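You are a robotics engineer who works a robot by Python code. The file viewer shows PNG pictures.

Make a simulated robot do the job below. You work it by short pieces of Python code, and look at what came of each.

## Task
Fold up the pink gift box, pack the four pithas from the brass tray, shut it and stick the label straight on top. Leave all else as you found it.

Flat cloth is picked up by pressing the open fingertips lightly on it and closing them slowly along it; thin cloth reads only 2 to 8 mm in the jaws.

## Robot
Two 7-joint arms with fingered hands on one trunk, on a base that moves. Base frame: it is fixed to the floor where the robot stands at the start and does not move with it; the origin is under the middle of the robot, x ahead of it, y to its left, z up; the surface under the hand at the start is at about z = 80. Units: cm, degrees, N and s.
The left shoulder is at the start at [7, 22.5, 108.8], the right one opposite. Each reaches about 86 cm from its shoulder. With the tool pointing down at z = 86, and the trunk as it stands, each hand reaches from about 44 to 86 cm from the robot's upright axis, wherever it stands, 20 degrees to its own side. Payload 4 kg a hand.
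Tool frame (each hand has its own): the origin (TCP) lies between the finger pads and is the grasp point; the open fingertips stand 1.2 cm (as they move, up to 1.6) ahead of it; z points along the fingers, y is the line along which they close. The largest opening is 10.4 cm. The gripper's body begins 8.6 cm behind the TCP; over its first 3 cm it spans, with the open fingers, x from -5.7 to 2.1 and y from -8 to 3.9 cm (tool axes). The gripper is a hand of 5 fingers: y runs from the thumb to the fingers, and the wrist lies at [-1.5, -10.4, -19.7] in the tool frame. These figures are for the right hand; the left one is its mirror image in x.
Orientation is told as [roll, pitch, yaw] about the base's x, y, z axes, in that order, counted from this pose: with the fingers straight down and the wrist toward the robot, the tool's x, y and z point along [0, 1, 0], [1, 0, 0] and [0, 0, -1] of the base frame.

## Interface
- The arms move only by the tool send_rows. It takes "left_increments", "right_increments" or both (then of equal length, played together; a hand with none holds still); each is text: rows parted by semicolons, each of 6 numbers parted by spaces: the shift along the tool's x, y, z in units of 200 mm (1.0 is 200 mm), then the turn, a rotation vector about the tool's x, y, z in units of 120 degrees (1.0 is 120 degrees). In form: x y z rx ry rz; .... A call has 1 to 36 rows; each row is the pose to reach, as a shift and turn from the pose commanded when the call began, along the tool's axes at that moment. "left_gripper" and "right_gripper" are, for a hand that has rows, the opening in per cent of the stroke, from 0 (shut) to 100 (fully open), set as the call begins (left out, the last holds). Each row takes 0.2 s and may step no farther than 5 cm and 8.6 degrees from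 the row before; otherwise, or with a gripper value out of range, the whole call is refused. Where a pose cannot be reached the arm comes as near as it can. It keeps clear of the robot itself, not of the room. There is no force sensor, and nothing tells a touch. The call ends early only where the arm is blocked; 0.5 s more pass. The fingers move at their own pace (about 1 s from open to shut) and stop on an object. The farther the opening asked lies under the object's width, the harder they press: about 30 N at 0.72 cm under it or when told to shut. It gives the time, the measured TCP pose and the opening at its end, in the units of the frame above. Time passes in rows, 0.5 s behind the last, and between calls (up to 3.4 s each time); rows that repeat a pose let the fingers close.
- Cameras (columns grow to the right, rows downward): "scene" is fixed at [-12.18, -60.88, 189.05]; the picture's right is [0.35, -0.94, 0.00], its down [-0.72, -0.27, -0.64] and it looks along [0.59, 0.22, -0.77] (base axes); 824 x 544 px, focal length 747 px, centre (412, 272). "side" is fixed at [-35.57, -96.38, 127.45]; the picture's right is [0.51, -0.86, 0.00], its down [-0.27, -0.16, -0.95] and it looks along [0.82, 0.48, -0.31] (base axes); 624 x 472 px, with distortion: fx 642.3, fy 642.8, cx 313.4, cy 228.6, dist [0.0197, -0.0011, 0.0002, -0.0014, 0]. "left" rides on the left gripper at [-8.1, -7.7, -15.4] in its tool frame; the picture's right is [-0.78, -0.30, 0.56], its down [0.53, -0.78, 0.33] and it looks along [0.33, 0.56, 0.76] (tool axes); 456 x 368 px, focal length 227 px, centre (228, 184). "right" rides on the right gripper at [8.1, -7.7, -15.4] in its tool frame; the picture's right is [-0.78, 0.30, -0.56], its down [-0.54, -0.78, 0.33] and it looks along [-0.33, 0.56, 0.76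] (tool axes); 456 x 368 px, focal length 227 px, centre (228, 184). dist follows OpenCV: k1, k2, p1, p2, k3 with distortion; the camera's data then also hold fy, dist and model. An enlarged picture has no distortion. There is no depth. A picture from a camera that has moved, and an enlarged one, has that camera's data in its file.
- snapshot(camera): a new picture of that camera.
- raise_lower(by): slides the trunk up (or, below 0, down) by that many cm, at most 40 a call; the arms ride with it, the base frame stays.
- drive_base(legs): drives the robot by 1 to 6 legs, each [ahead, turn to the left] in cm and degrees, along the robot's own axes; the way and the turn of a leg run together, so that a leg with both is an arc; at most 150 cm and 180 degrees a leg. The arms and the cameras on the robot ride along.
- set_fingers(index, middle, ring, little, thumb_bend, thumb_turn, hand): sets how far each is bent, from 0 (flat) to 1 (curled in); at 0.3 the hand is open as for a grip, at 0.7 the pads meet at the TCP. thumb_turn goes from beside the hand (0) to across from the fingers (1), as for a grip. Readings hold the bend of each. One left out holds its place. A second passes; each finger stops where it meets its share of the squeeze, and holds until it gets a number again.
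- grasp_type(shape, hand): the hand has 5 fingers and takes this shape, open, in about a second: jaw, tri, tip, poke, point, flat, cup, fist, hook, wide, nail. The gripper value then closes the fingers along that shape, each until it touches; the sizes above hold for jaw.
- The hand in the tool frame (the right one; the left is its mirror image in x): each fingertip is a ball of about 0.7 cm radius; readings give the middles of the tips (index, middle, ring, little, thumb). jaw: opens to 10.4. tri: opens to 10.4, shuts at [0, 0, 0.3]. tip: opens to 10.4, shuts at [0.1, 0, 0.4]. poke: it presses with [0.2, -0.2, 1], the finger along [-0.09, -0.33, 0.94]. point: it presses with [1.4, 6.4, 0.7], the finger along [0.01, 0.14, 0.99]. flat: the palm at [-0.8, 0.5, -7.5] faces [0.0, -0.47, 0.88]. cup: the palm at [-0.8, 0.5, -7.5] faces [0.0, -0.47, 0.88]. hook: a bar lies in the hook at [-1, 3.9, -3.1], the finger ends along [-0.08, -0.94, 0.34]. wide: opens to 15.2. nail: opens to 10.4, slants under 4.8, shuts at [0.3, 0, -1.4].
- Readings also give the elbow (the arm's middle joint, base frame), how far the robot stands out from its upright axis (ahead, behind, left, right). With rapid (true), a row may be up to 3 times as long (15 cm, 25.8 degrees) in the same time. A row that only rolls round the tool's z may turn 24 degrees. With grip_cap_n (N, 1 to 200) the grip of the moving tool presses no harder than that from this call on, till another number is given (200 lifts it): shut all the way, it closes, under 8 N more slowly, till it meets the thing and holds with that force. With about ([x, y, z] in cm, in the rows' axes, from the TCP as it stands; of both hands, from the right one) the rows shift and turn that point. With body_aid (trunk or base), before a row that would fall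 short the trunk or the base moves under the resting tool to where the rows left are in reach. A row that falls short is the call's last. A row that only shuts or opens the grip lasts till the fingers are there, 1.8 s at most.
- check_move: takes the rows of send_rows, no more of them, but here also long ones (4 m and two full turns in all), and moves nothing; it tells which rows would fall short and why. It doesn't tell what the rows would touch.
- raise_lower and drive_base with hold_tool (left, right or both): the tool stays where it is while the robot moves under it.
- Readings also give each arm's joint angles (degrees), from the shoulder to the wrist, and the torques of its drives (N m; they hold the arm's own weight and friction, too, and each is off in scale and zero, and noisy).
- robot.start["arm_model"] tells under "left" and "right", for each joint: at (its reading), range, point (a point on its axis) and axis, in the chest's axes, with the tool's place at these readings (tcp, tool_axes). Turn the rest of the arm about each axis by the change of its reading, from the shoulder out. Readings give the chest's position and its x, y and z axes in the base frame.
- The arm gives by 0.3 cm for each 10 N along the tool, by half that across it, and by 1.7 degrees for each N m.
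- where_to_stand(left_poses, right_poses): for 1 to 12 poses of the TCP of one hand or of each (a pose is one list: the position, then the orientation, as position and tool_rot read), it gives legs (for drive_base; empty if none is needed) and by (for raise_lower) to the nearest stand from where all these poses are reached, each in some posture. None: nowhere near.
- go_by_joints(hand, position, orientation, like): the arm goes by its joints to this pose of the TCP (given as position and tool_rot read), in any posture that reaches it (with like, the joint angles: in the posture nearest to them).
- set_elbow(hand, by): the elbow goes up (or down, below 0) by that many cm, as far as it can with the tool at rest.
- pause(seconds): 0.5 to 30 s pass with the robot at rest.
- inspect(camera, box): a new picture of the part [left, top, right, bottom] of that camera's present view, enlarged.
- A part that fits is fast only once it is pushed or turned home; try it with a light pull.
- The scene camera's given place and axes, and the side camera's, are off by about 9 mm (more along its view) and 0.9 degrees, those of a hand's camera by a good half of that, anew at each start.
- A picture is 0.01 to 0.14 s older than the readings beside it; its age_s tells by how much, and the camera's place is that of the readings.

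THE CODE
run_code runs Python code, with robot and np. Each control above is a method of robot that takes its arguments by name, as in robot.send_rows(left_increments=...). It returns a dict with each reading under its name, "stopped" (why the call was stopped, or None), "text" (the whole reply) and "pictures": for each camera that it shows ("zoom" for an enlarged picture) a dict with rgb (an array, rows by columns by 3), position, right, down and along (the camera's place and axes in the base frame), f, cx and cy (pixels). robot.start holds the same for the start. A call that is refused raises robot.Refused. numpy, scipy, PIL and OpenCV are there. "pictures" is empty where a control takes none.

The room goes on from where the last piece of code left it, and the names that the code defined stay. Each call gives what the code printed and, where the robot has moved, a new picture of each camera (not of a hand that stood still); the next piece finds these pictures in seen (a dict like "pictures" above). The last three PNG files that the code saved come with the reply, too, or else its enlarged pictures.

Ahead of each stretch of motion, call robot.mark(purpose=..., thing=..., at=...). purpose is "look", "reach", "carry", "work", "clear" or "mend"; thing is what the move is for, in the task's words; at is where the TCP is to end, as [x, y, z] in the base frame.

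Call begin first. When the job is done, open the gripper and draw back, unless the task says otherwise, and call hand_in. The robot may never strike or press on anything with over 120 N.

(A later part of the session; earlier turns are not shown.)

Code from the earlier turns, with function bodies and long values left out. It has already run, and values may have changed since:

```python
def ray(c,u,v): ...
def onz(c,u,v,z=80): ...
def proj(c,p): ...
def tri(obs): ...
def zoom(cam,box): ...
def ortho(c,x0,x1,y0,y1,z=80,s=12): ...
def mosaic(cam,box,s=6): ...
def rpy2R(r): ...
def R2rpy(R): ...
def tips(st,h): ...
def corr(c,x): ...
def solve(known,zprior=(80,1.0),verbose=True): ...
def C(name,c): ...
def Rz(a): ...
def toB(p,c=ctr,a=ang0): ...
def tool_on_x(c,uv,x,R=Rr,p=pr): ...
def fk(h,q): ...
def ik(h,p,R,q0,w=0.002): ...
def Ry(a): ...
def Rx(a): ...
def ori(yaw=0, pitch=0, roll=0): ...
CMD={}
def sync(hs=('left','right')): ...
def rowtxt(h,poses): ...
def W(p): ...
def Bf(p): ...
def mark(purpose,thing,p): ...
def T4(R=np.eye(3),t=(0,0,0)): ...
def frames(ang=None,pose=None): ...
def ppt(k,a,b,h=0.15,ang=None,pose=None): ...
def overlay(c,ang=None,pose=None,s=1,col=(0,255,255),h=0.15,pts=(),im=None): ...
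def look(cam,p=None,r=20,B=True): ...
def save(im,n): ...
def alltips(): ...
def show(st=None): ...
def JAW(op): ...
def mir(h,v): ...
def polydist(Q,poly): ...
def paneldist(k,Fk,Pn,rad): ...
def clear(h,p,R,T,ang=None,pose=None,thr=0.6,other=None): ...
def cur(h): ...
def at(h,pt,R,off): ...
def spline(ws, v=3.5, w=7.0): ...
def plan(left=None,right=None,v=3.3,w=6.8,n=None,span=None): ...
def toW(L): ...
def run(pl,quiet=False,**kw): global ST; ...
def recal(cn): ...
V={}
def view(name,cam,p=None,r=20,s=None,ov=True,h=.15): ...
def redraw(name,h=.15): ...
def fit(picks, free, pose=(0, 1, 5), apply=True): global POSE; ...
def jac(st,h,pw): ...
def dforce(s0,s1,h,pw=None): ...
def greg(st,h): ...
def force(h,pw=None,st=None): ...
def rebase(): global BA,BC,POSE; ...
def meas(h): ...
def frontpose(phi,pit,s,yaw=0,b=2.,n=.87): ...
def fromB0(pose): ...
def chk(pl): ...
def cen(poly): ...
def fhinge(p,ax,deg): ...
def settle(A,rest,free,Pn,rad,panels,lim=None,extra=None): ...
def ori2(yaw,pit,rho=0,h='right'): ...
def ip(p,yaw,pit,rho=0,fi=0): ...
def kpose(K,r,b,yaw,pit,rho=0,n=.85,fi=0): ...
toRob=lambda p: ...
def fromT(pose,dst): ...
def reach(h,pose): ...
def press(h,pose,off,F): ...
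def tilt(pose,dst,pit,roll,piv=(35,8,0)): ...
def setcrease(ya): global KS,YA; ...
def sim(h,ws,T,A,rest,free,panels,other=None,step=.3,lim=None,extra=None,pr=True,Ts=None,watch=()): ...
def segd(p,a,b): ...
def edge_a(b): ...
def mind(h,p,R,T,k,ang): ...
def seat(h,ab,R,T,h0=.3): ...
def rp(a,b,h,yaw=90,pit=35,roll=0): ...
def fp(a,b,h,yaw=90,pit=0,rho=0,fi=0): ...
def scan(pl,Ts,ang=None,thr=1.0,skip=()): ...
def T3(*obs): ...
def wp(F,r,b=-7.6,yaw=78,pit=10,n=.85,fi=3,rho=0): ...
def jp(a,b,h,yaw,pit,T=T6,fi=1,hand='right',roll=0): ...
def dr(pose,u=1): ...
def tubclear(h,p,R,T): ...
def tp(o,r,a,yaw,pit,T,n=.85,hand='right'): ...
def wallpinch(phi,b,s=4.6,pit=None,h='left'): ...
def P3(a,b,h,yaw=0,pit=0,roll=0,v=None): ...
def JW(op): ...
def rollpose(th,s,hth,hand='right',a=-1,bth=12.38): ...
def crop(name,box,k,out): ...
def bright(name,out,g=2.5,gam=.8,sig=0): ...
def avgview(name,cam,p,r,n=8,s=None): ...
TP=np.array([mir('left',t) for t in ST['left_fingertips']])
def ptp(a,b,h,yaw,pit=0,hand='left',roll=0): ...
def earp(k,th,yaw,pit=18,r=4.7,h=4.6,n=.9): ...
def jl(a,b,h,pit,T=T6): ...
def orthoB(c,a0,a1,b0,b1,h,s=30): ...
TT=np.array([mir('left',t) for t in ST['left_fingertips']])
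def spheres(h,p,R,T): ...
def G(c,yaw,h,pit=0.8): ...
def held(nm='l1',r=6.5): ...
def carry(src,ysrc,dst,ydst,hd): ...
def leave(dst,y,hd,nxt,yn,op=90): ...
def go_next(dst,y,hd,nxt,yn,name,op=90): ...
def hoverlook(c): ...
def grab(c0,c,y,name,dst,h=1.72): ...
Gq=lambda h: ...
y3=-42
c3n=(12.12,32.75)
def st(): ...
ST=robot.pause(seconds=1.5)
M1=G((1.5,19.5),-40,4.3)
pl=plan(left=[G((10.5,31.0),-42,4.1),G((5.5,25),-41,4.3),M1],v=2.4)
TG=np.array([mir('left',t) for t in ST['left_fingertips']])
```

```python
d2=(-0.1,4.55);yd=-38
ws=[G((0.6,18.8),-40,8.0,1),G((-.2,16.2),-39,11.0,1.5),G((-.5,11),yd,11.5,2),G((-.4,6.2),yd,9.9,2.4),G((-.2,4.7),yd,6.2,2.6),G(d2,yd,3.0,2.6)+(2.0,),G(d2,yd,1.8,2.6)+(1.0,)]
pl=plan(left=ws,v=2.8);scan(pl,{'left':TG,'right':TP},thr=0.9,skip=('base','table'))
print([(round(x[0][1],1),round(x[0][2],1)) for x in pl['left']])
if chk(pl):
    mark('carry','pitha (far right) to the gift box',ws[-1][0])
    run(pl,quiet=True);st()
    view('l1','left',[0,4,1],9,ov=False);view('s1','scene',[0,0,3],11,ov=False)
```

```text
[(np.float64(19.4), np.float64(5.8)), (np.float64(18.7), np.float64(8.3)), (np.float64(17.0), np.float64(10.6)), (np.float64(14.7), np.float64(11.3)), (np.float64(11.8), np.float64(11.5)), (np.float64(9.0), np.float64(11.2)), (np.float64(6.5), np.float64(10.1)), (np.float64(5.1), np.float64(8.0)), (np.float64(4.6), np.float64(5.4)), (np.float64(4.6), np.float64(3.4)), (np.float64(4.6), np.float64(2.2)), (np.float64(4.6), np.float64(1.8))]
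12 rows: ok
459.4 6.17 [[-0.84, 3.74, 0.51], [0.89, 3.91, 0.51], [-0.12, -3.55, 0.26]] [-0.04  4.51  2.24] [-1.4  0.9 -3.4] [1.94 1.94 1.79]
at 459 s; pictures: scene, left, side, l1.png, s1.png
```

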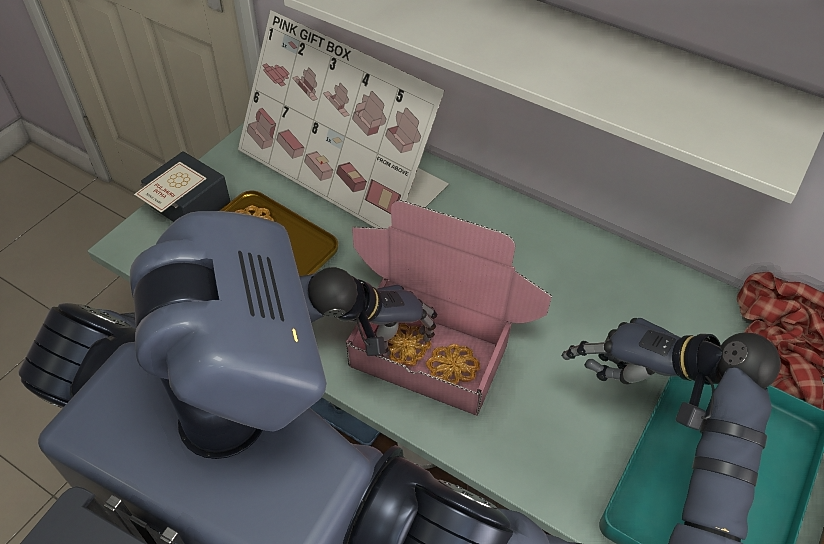

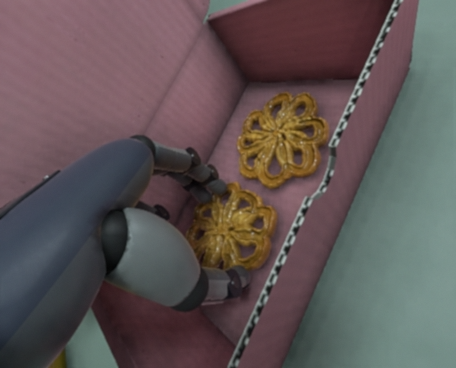

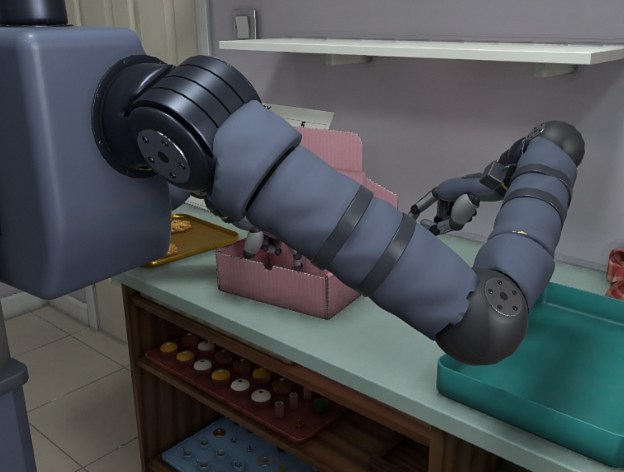

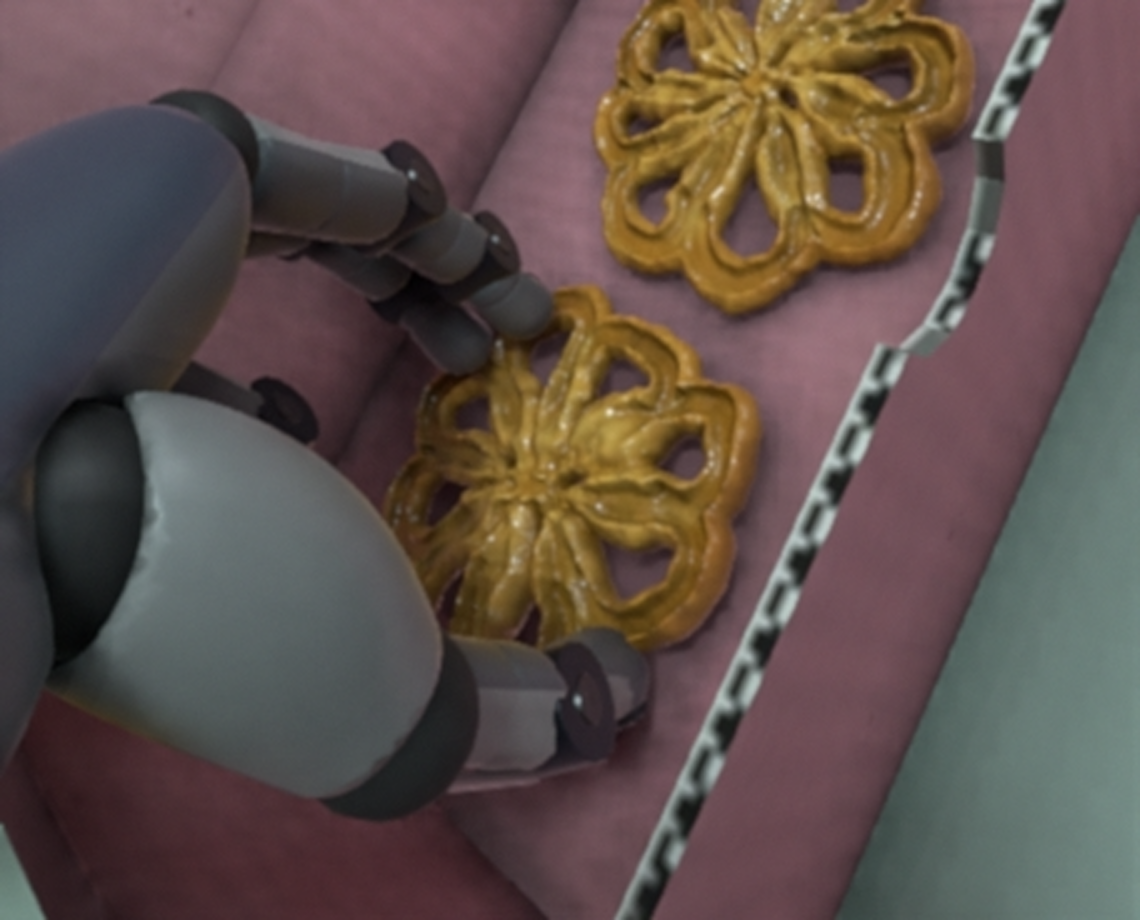

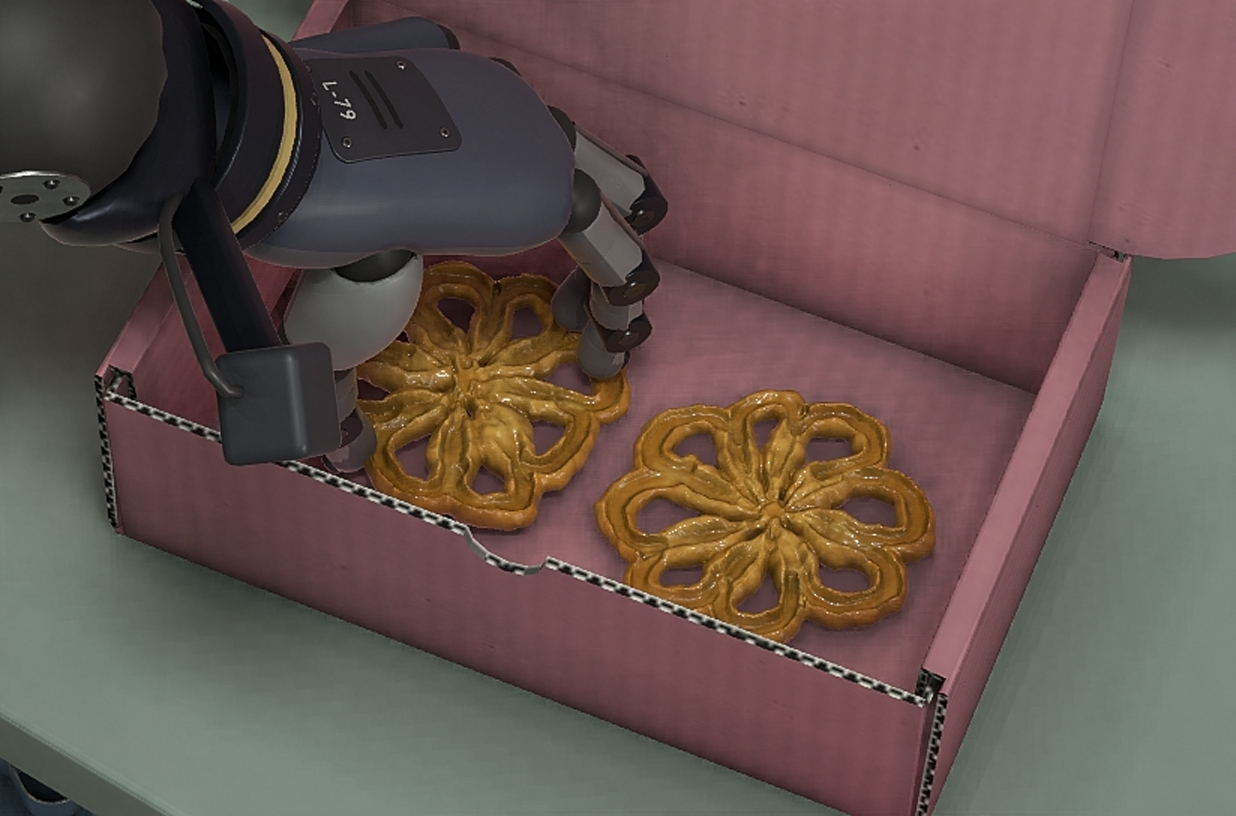

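```python
c4=(14.7,43.6);y4=-36
a=[G(d2,yd,2.15,2.6),G(d2,yd,2.4,2.6),G(d2,yd,3.0,2.4),G(d2,yd,4.8,2),G((-.3,4.7),yd,7.7,1.5)]
ws=[G((-.6,6.5),yd,10.8),G((-.8,13),yd,12.2),G((.3,23),yd,11.5),G((7,34),y4,9),G((13.3,42),y4,5.8),G(c4,y4,3.1)+(2.4,)]
sv=dict(CMD);CMD['left']=toW([a[-1]])[0];pl=plan(left=ws,v=3.8);CMD.update(sv)
scan(pl,{'left':TT,'right':TP},thr=0.8,skip=('base','table'))
DP=np.array([Bf([x,y,87.37]) for x,y in((63.11,24.44),(60.98,16.94),(72.19,14.11),(74.33,21.57))]);print(DP.round(1))
N,Pn,rad=spheres('left',*G(c4,y4,1.6),TT);print([(n,p.round(1)) for n,p in zip(N,Pn) if p[1]>49.5 and p[2]<14])
if chk({'left':a+pl['left']}):
    mark('clear','pitha in the gift box',a[-1][0])
    run({'left':a},quiet=True,left_gripper=86)
    mark('reach','pitha (far left on the brass tray)',G(c4,y4,1.7)[0])
    run(pl,quiet=True,left_gripper=100)
    ST=robot.grasp_type(shape='tip',hand='left');show();print(ST['left_fingertips'],Bf(ST['left_elbow']))
    hoverlook(c4)
```

```text
[[ 6.6 64.2  7.6]
 [ 4.8 56.6  7.6]
 [16.1 54.2  7.6]
 [17.9 61.8  7.6]]
[]
20 rows: ok
t 465.7 stopped None
left B [14.99 43.43  3.09] rpy [ -0.2  -1.  -36.1] err [ 0.29 -0.17 -0.01] [-0.3 -0.  -0.1] open 9.16 tip [0.31, 0.92, 0.95, 0.96, 0.35, 0.97]
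   tips [[19.65, 39.95, 2.97], [15.15, 44.42, 7.64], [15.85, 45.98, 8.57], [16.35, 46.85, 9.25], [10.21, 46.89, 2.85]]
   q [33.0, 50.9, -22.0, 72.9, 76.1, -64.0, -36.8] tau [12.21, 8.6, 5.29, 3.75, 0.3, 0.57, -0.04]
right B [ -0.83 -28.24  14.48] rpy [  0.1 -14.1  76.5] err [-0.4   0.1   0.04] [0.1 0.1 0.1] open 9.6 point [0.29, 1.0, 1.0, 1.0, 0.98, 0.87]
   tips [[-0.75, -21.99, 16.03], [-0.41, -30.44, 19.92], [1.0, -31.3, 20.37], [2.17, -31.6, 20.73], [-1.93, -25.66, 17.81]]
   q [26.7, 50.5, -6.9, 93.9, 101.4, -91.8, -60.6] tau [10.47, 14.44, 4.94, 1.76, 0.75, 0.53, -0.12]
[[-0.06, 5.82, 0.23], [0.88, -0.37, -4.56], [2.55, -0.71, -5.5], [3.54, -0.8, -6.18], [-0.02, -5.9, 0.14]] [-23.63135738  51.21391311  20.66460014]
at 470 s; pictures: scene, left, side, l1.png, o1.png, s1.png
```

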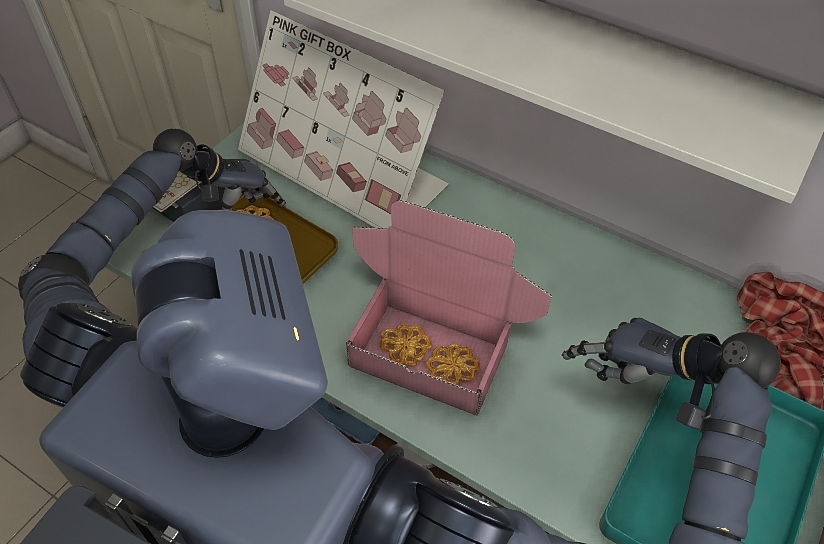

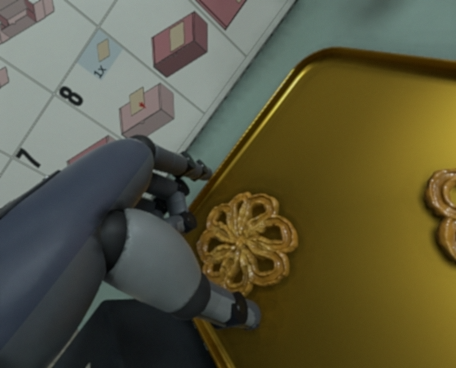

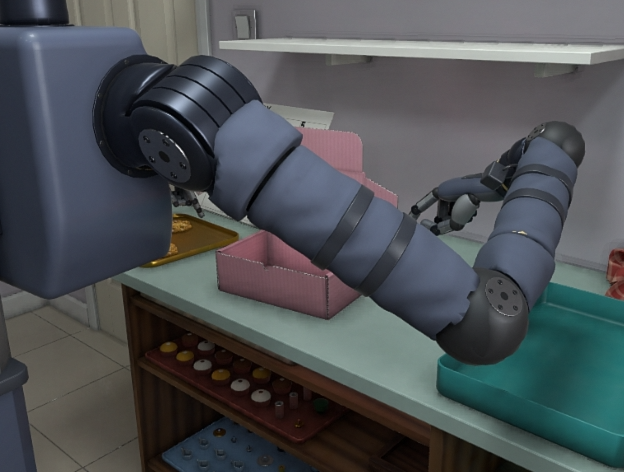

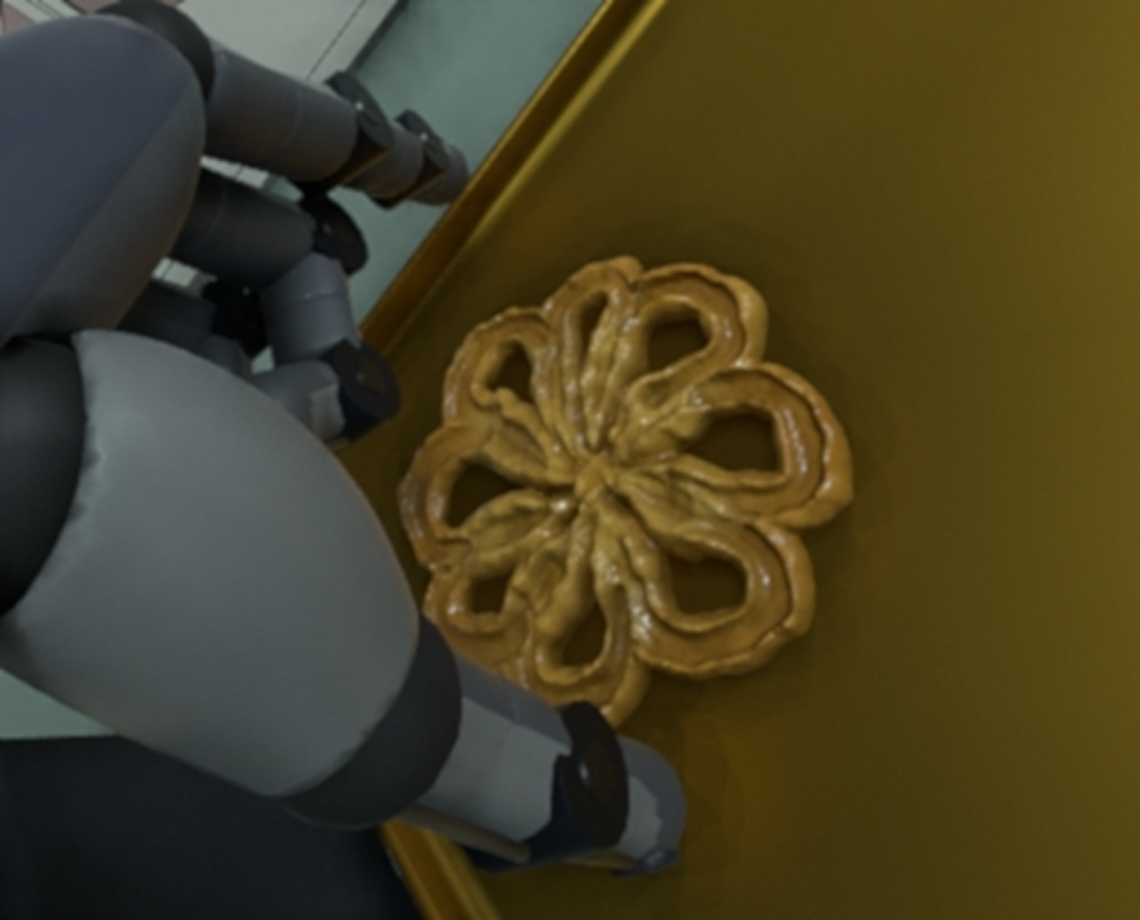

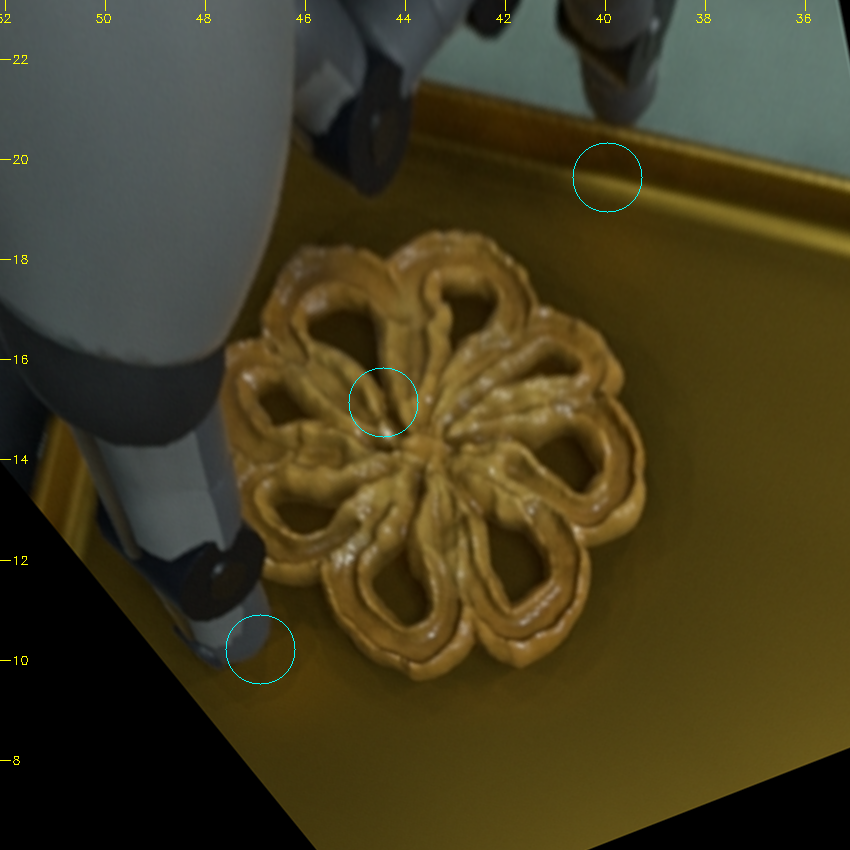

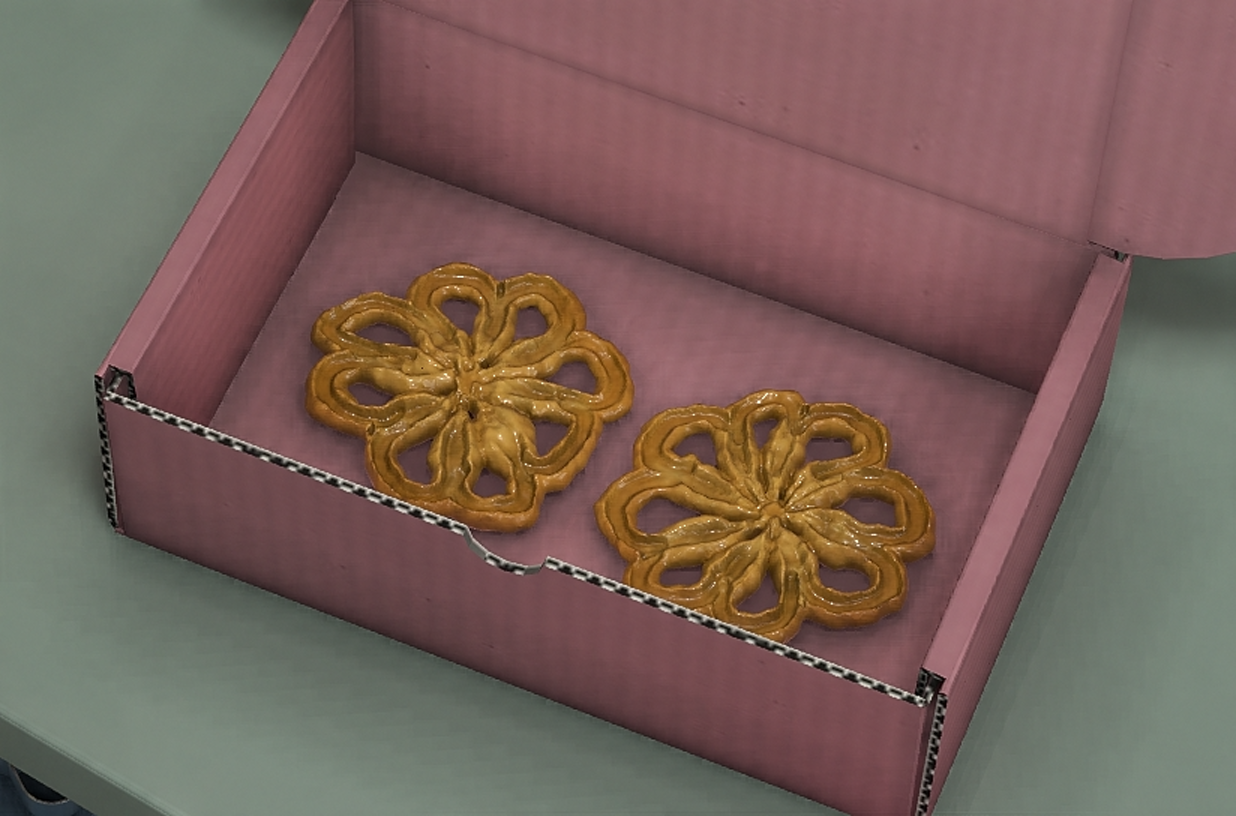

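```python
y4=-40.5;c4n=(14.12,43.68)
mark('reach','pitha (far left on the brass tray)',G(c4n,y4,1.6)[0])
run({'left':[G((14.4,43.64),-38.5,3.0),G(c4n,y4,2.65),G(c4n,y4,2.1),G(c4n,y4,1.65),G(c4n,y4,1.48)]},quiet=True,left_gripper=80,grip_cap_n=8);st()
run({'left':[G(c4n,y4,1.52)]+[G(c4n,y4,1.56)]*4},quiet=True,left_gripper=0,grip_cap_n=8);st()
view('l0','left',[c4n[0],c4n[1],1],7.5,ov=False)
if 5.8<ST['left_opening']<7.8:
    mark('carry','pitha (far left) to the gift box',[0,-4.5,2.8])
    run({'left':[G(c4n,y4,1.9),G(c4n,y4,2.45),G(c4n,y4,3.2)]},quiet=True);st()
    view('l1','left',[c4n[0],c4n[1],2.5],7.5,ov=False);view('d1','side',[14,42,2],6,ov=False)
```

```text
472.5 8.08 [[0.05, 4.76, 0.36], [0.88, -0.35, -4.66], [0.02, -4.95, 0.33]] [14.3  43.62  1.78] [-1.2  0.1 -3.6] [1.48 6.44 1.39]
474.2 6.47 [[-0.08, 3.6, 0.45], [0.83, -0.48, -5.37], [-0.04, -4.28, 0.23]] [14.21 43.73  1.87] [ 0.7 -1.  -3.5] [1.46 7.24 1.6 ]
475.2 6.44 [[-0.09, 3.69, 0.48], [0.81, -0.33, -5.82], [-0.04, -4.28, 0.23]] [14.25 43.55  3.09] [-0.9  0.1  0.8] [2.68 8.91 2.79]
at 475 s; pictures: scene, left, side, l0.png, l1.png, d1.png
```

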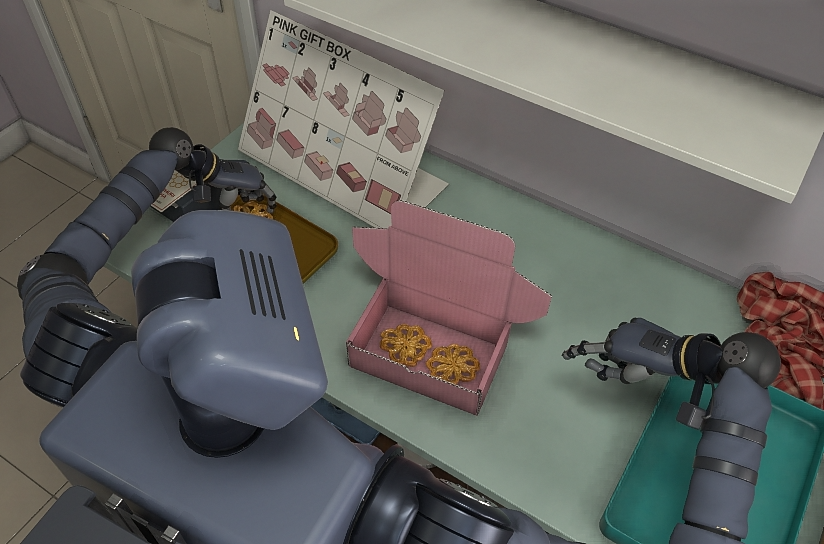

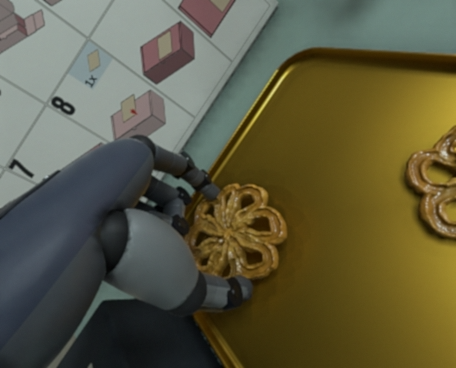

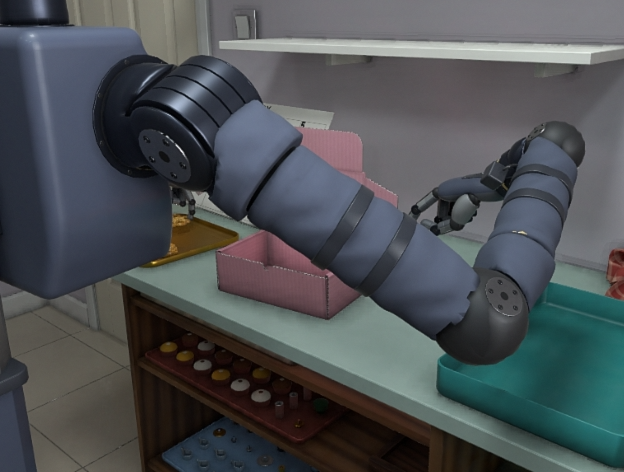

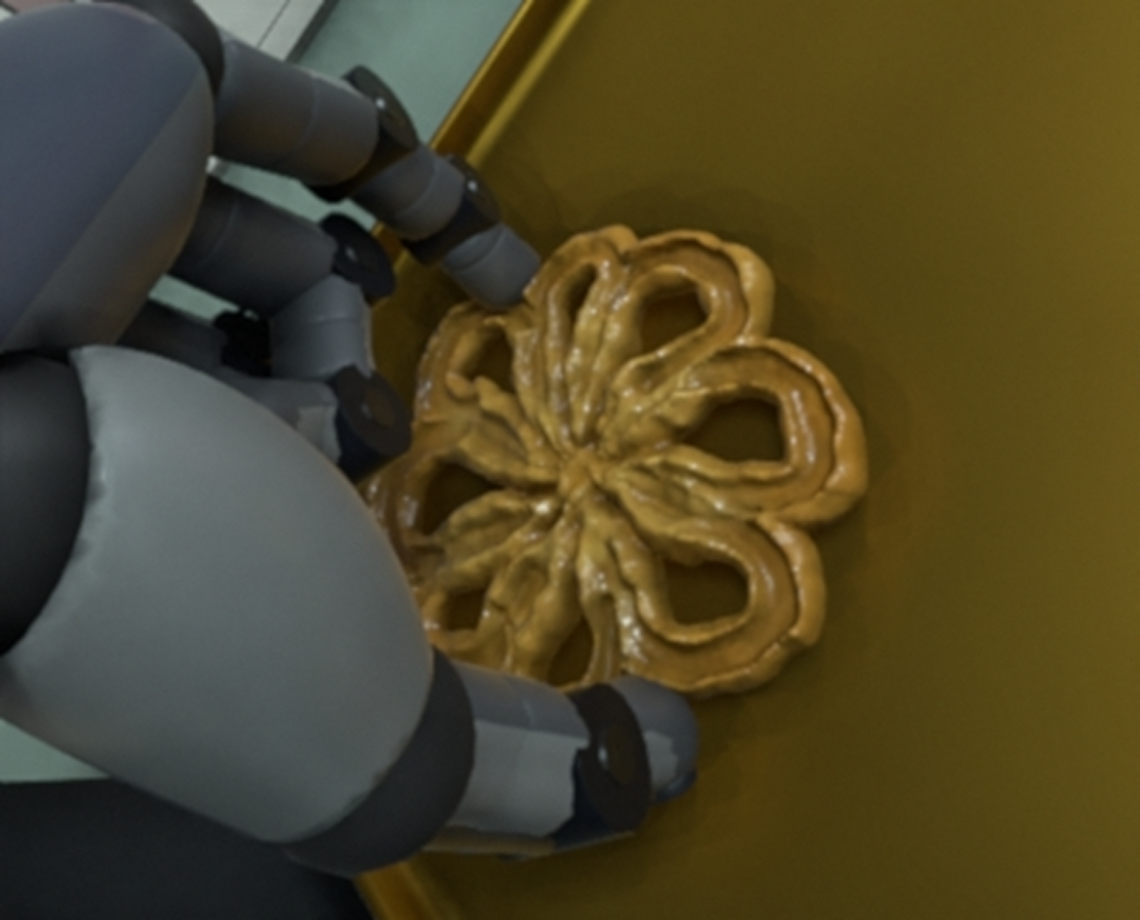

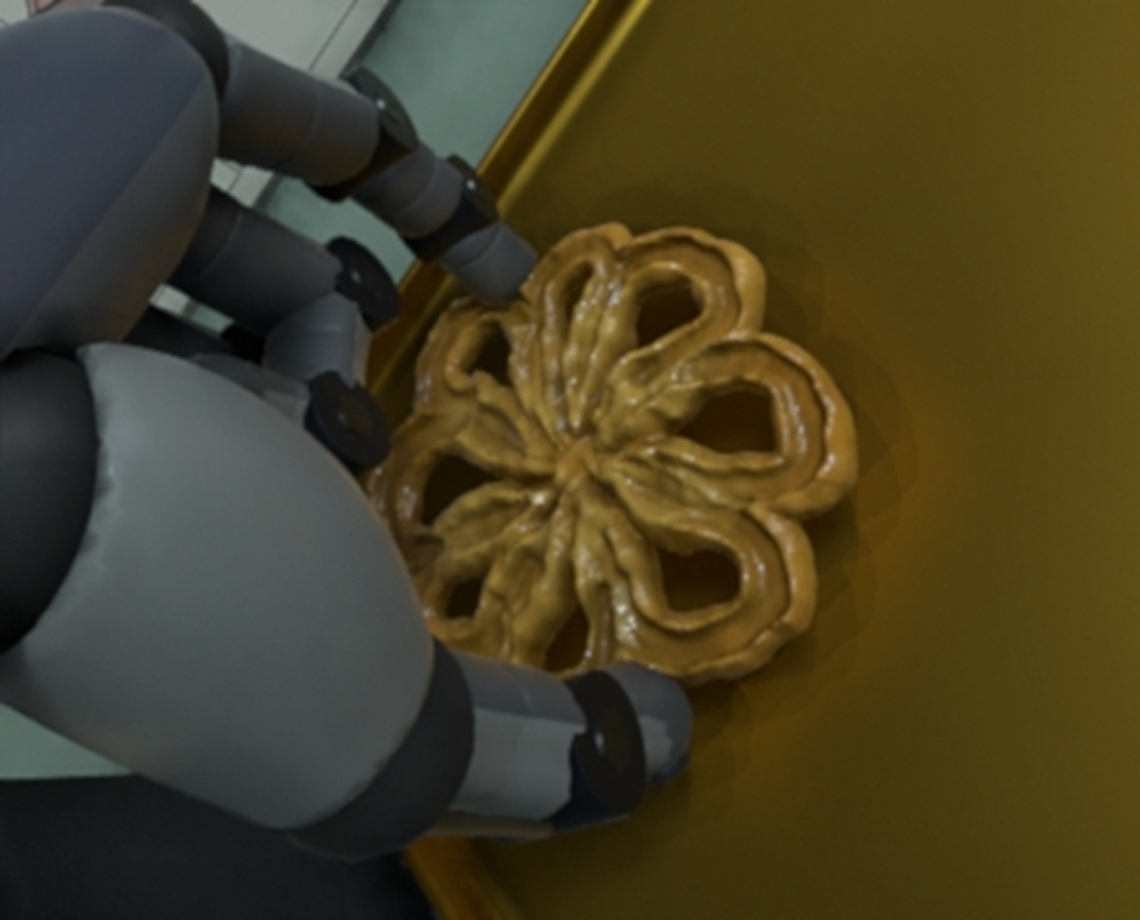

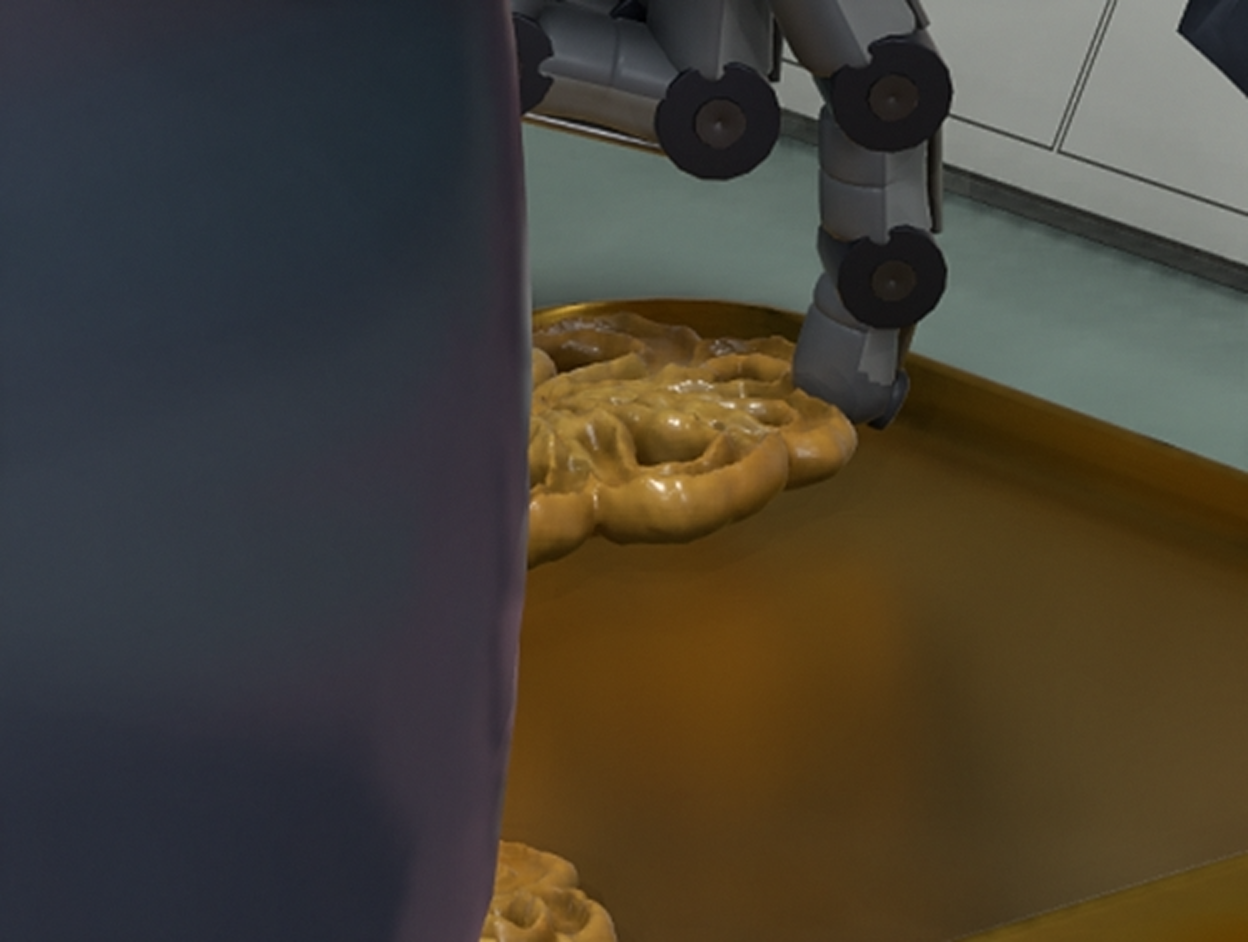

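```python
st()
view('s1','scene',[0,0,3],16,ov=False)
view('l1','left',[14.2,43.5,2.5],8.5,ov=False);held()
```

```text
475.2 6.44 [[-0.09, 3.69, 0.48], [0.81, -0.33, -5.82], [-0.04, -4.28, 0.23]] [14.25 43.55  3.09] [-0.9  0.1  0.8] [2.68 8.91 2.79]
at 475 s; pictures: s1.png, l1.png, held.png
```

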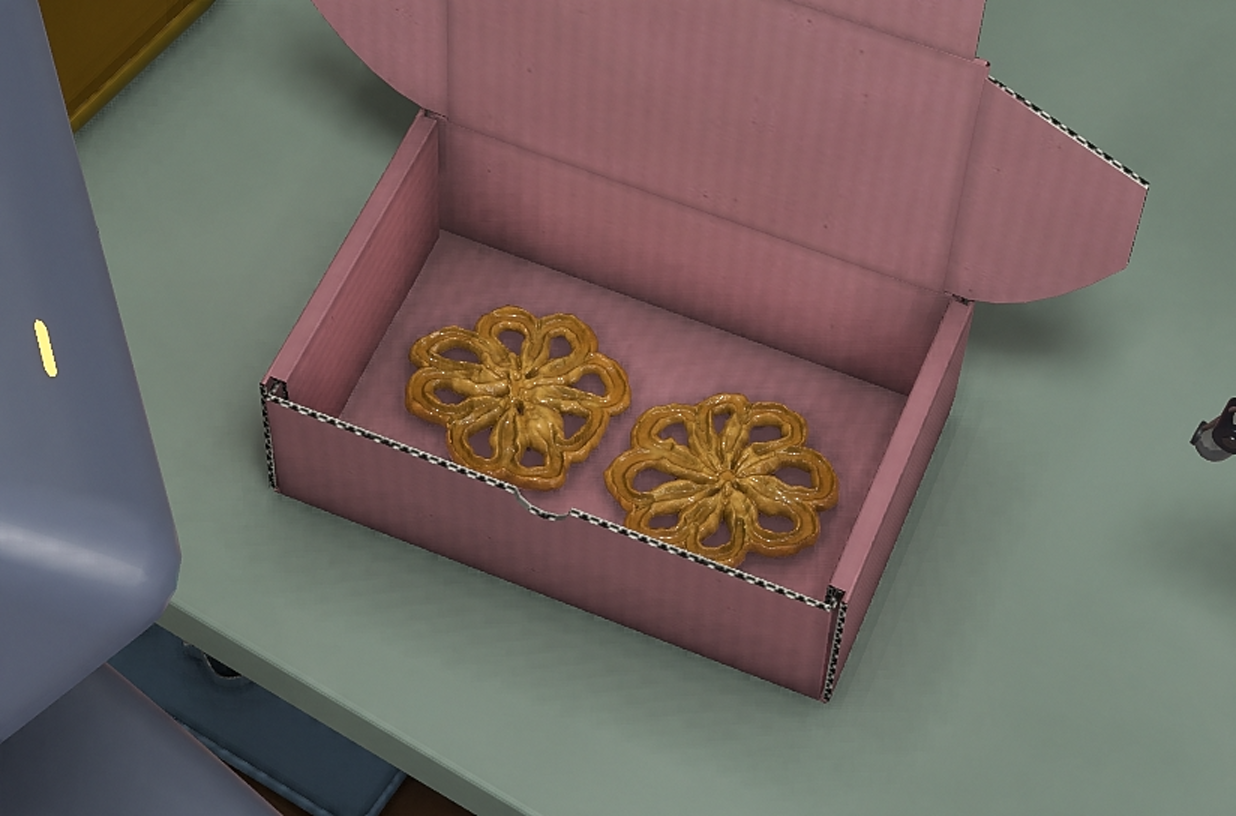

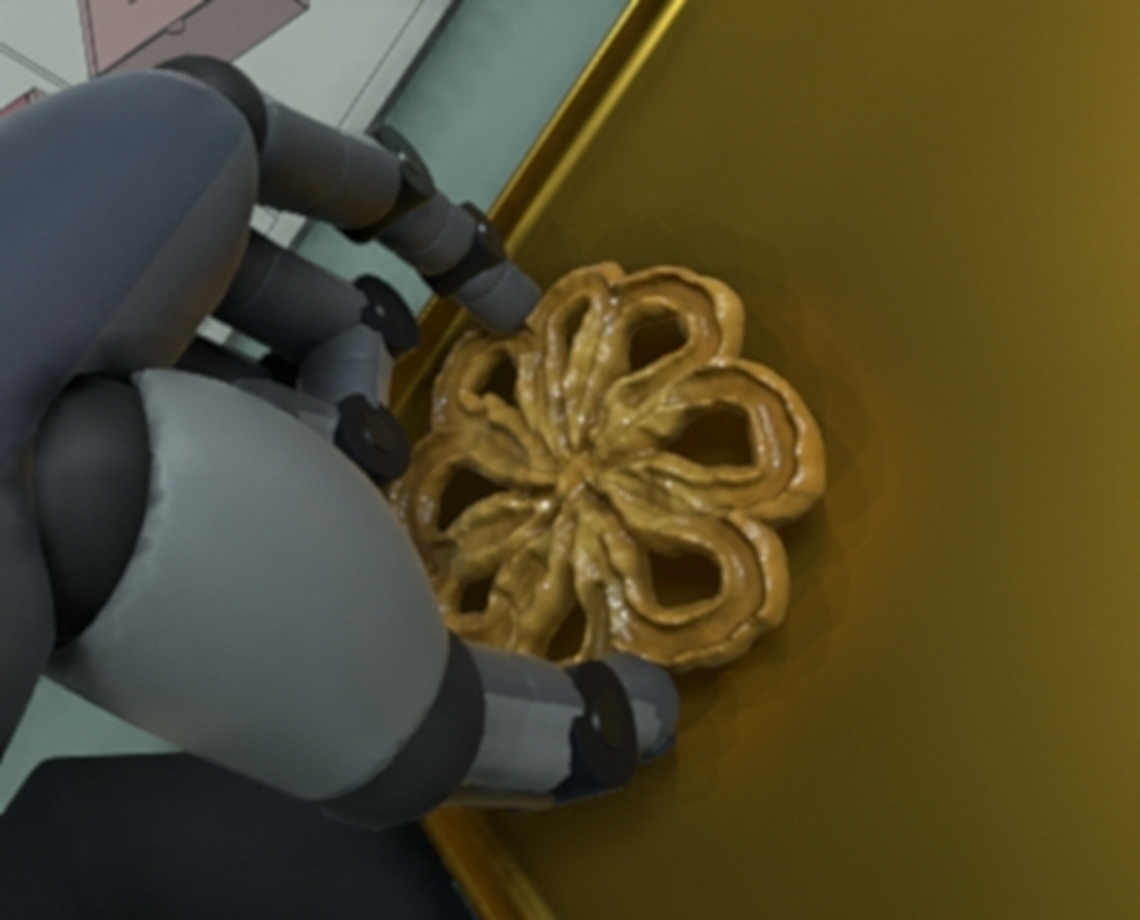

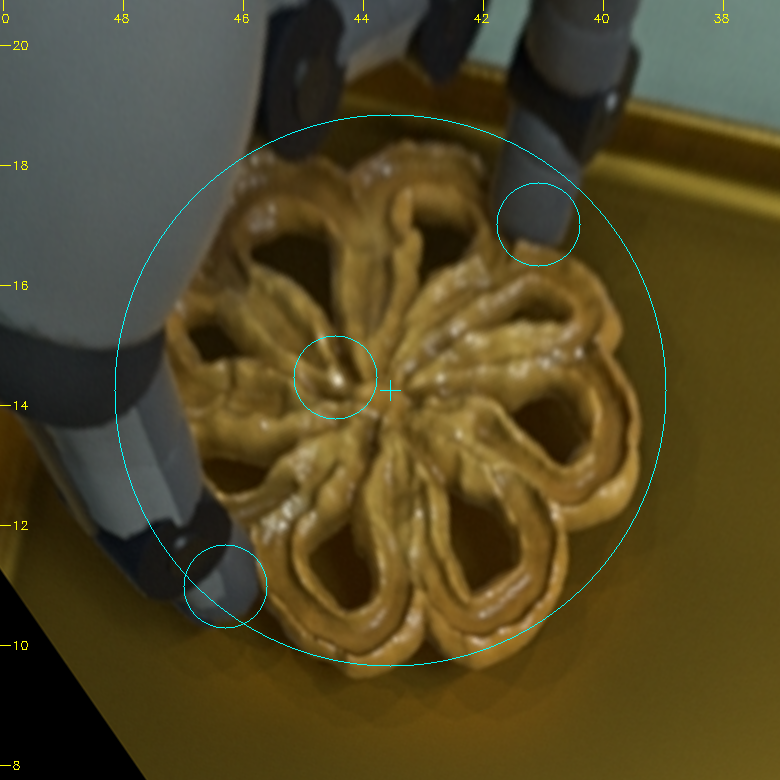

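```python
src=(14.12,43.68);dst=(0.1,-4.6)
pl=plan(left=carry(src,-40.5,dst,-38,2.9),v=3.3)
Th=np.array(ST['left_fingertips'],float)
scan(pl,{'left':TT,'right':TP},thr=0.8,skip=('base','table'))
print([np.round(p[0],1).tolist() for p in pl['left']])
ok=chk(pl)
```

```text
[[14.1, 43.5, 4.3], [13.9, 42.8, 6.0], [13.2, 41.4, 7.6], [11.2, 39.1, 9.0], [9.0, 36.4, 10.1], [7.2, 33.9, 10.7], [5.2, 31.3, 11.2], [3.3, 28.6, 11.7], [1.5, 25.9, 12.0], [0.3, 23.0, 12.2], [-0.3, 20.1, 12.3], [-0.4, 17.0, 12.3], [-0.5, 13.9, 12.3], [-0.5, 10.6, 12.2], [-0.5, 7.4, 12.1], [-0.5, 3.7, 11.9], [-0.4, 0.1, 11.4], [-0.3, -2.6, 10.6], [-0.2, -3.9, 9.4], [-0.0, -4.6, 6.6], [0.1, -4.6, 4.6], [0.1, -4.6, 3.3], [0.1, -4.6, 2.9]]
23 rows: ok
at 475 s; pictures: scene, side
```

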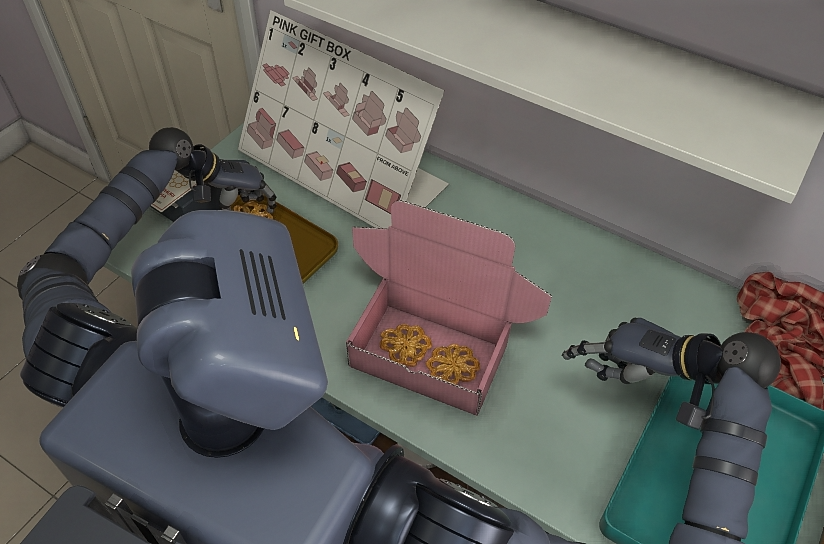

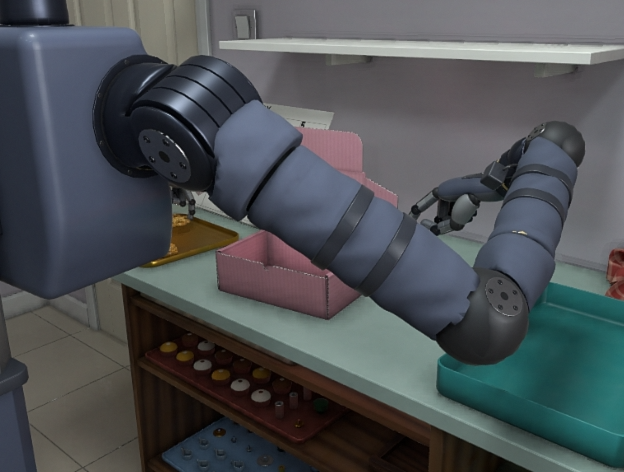

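```python
mark('carry','pitha to the gift box',pl['left'][-1][0])
run(pl);st()
view('s1','scene',[0,0,3],14,ov=False)
view('l1','left',[0,-4.6,2],8.5,ov=False)
```

```text
t 480.1 stopped None
left B [ 0.02 -4.66  2.88] rpy [ -0.3  -1.  -38. ] err [-0.08 -0.06 -0.02] [-0.4  0.  -0. ] open 6.39 tip [0.47, 1.0, 1.0, 1.0, 0.43, 1.0]
   tips [[2.88, -7.01, 2.47], [0.37, -3.82, 8.8], [1.2, -2.32, 9.48], [1.97, -1.37, 9.91], [-3.25, -2.12, 2.48]]
   q [37.0, 11.7, -59.0, 105.2, 20.1, -79.3, 31.8] tau [11.76, -2.67, 4.03, 5.26, -0.47, 0.73, -0.06]
right B [ -0.82 -28.26  14.47] rpy [  0.1 -14.2  76.5] err [-0.39  0.08  0.03] [0.2 0.  0.1] open 9.6 point [0.29, 1.0, 1.0, 1.0, 0.98, 0.87]
   tips [[-0.74, -22.02, 16.03], [-0.4, -30.47, 19.9], [1.01, -31.33, 20.35], [2.18, -31.63, 20.72], [-1.92, -25.68, 17.8]]
   q [26.7, 50.5, -7.0, 93.9, 101.4, -91.8, -60.6] tau [10.5, 14.18, 4.91, 1.82, 0.73, 0.54, -0.09]
480.1 6.39 [[-0.09, 3.69, 0.48], [0.84, -0.14, -5.92], [-0.01, -4.15, 0.33]] [ 0.02 -4.66  2.88] [-1.   0.6  2.4] [2.47 8.8  2.48]
at 480 s; pictures: scene, left, side, s1.png, l1.png
```

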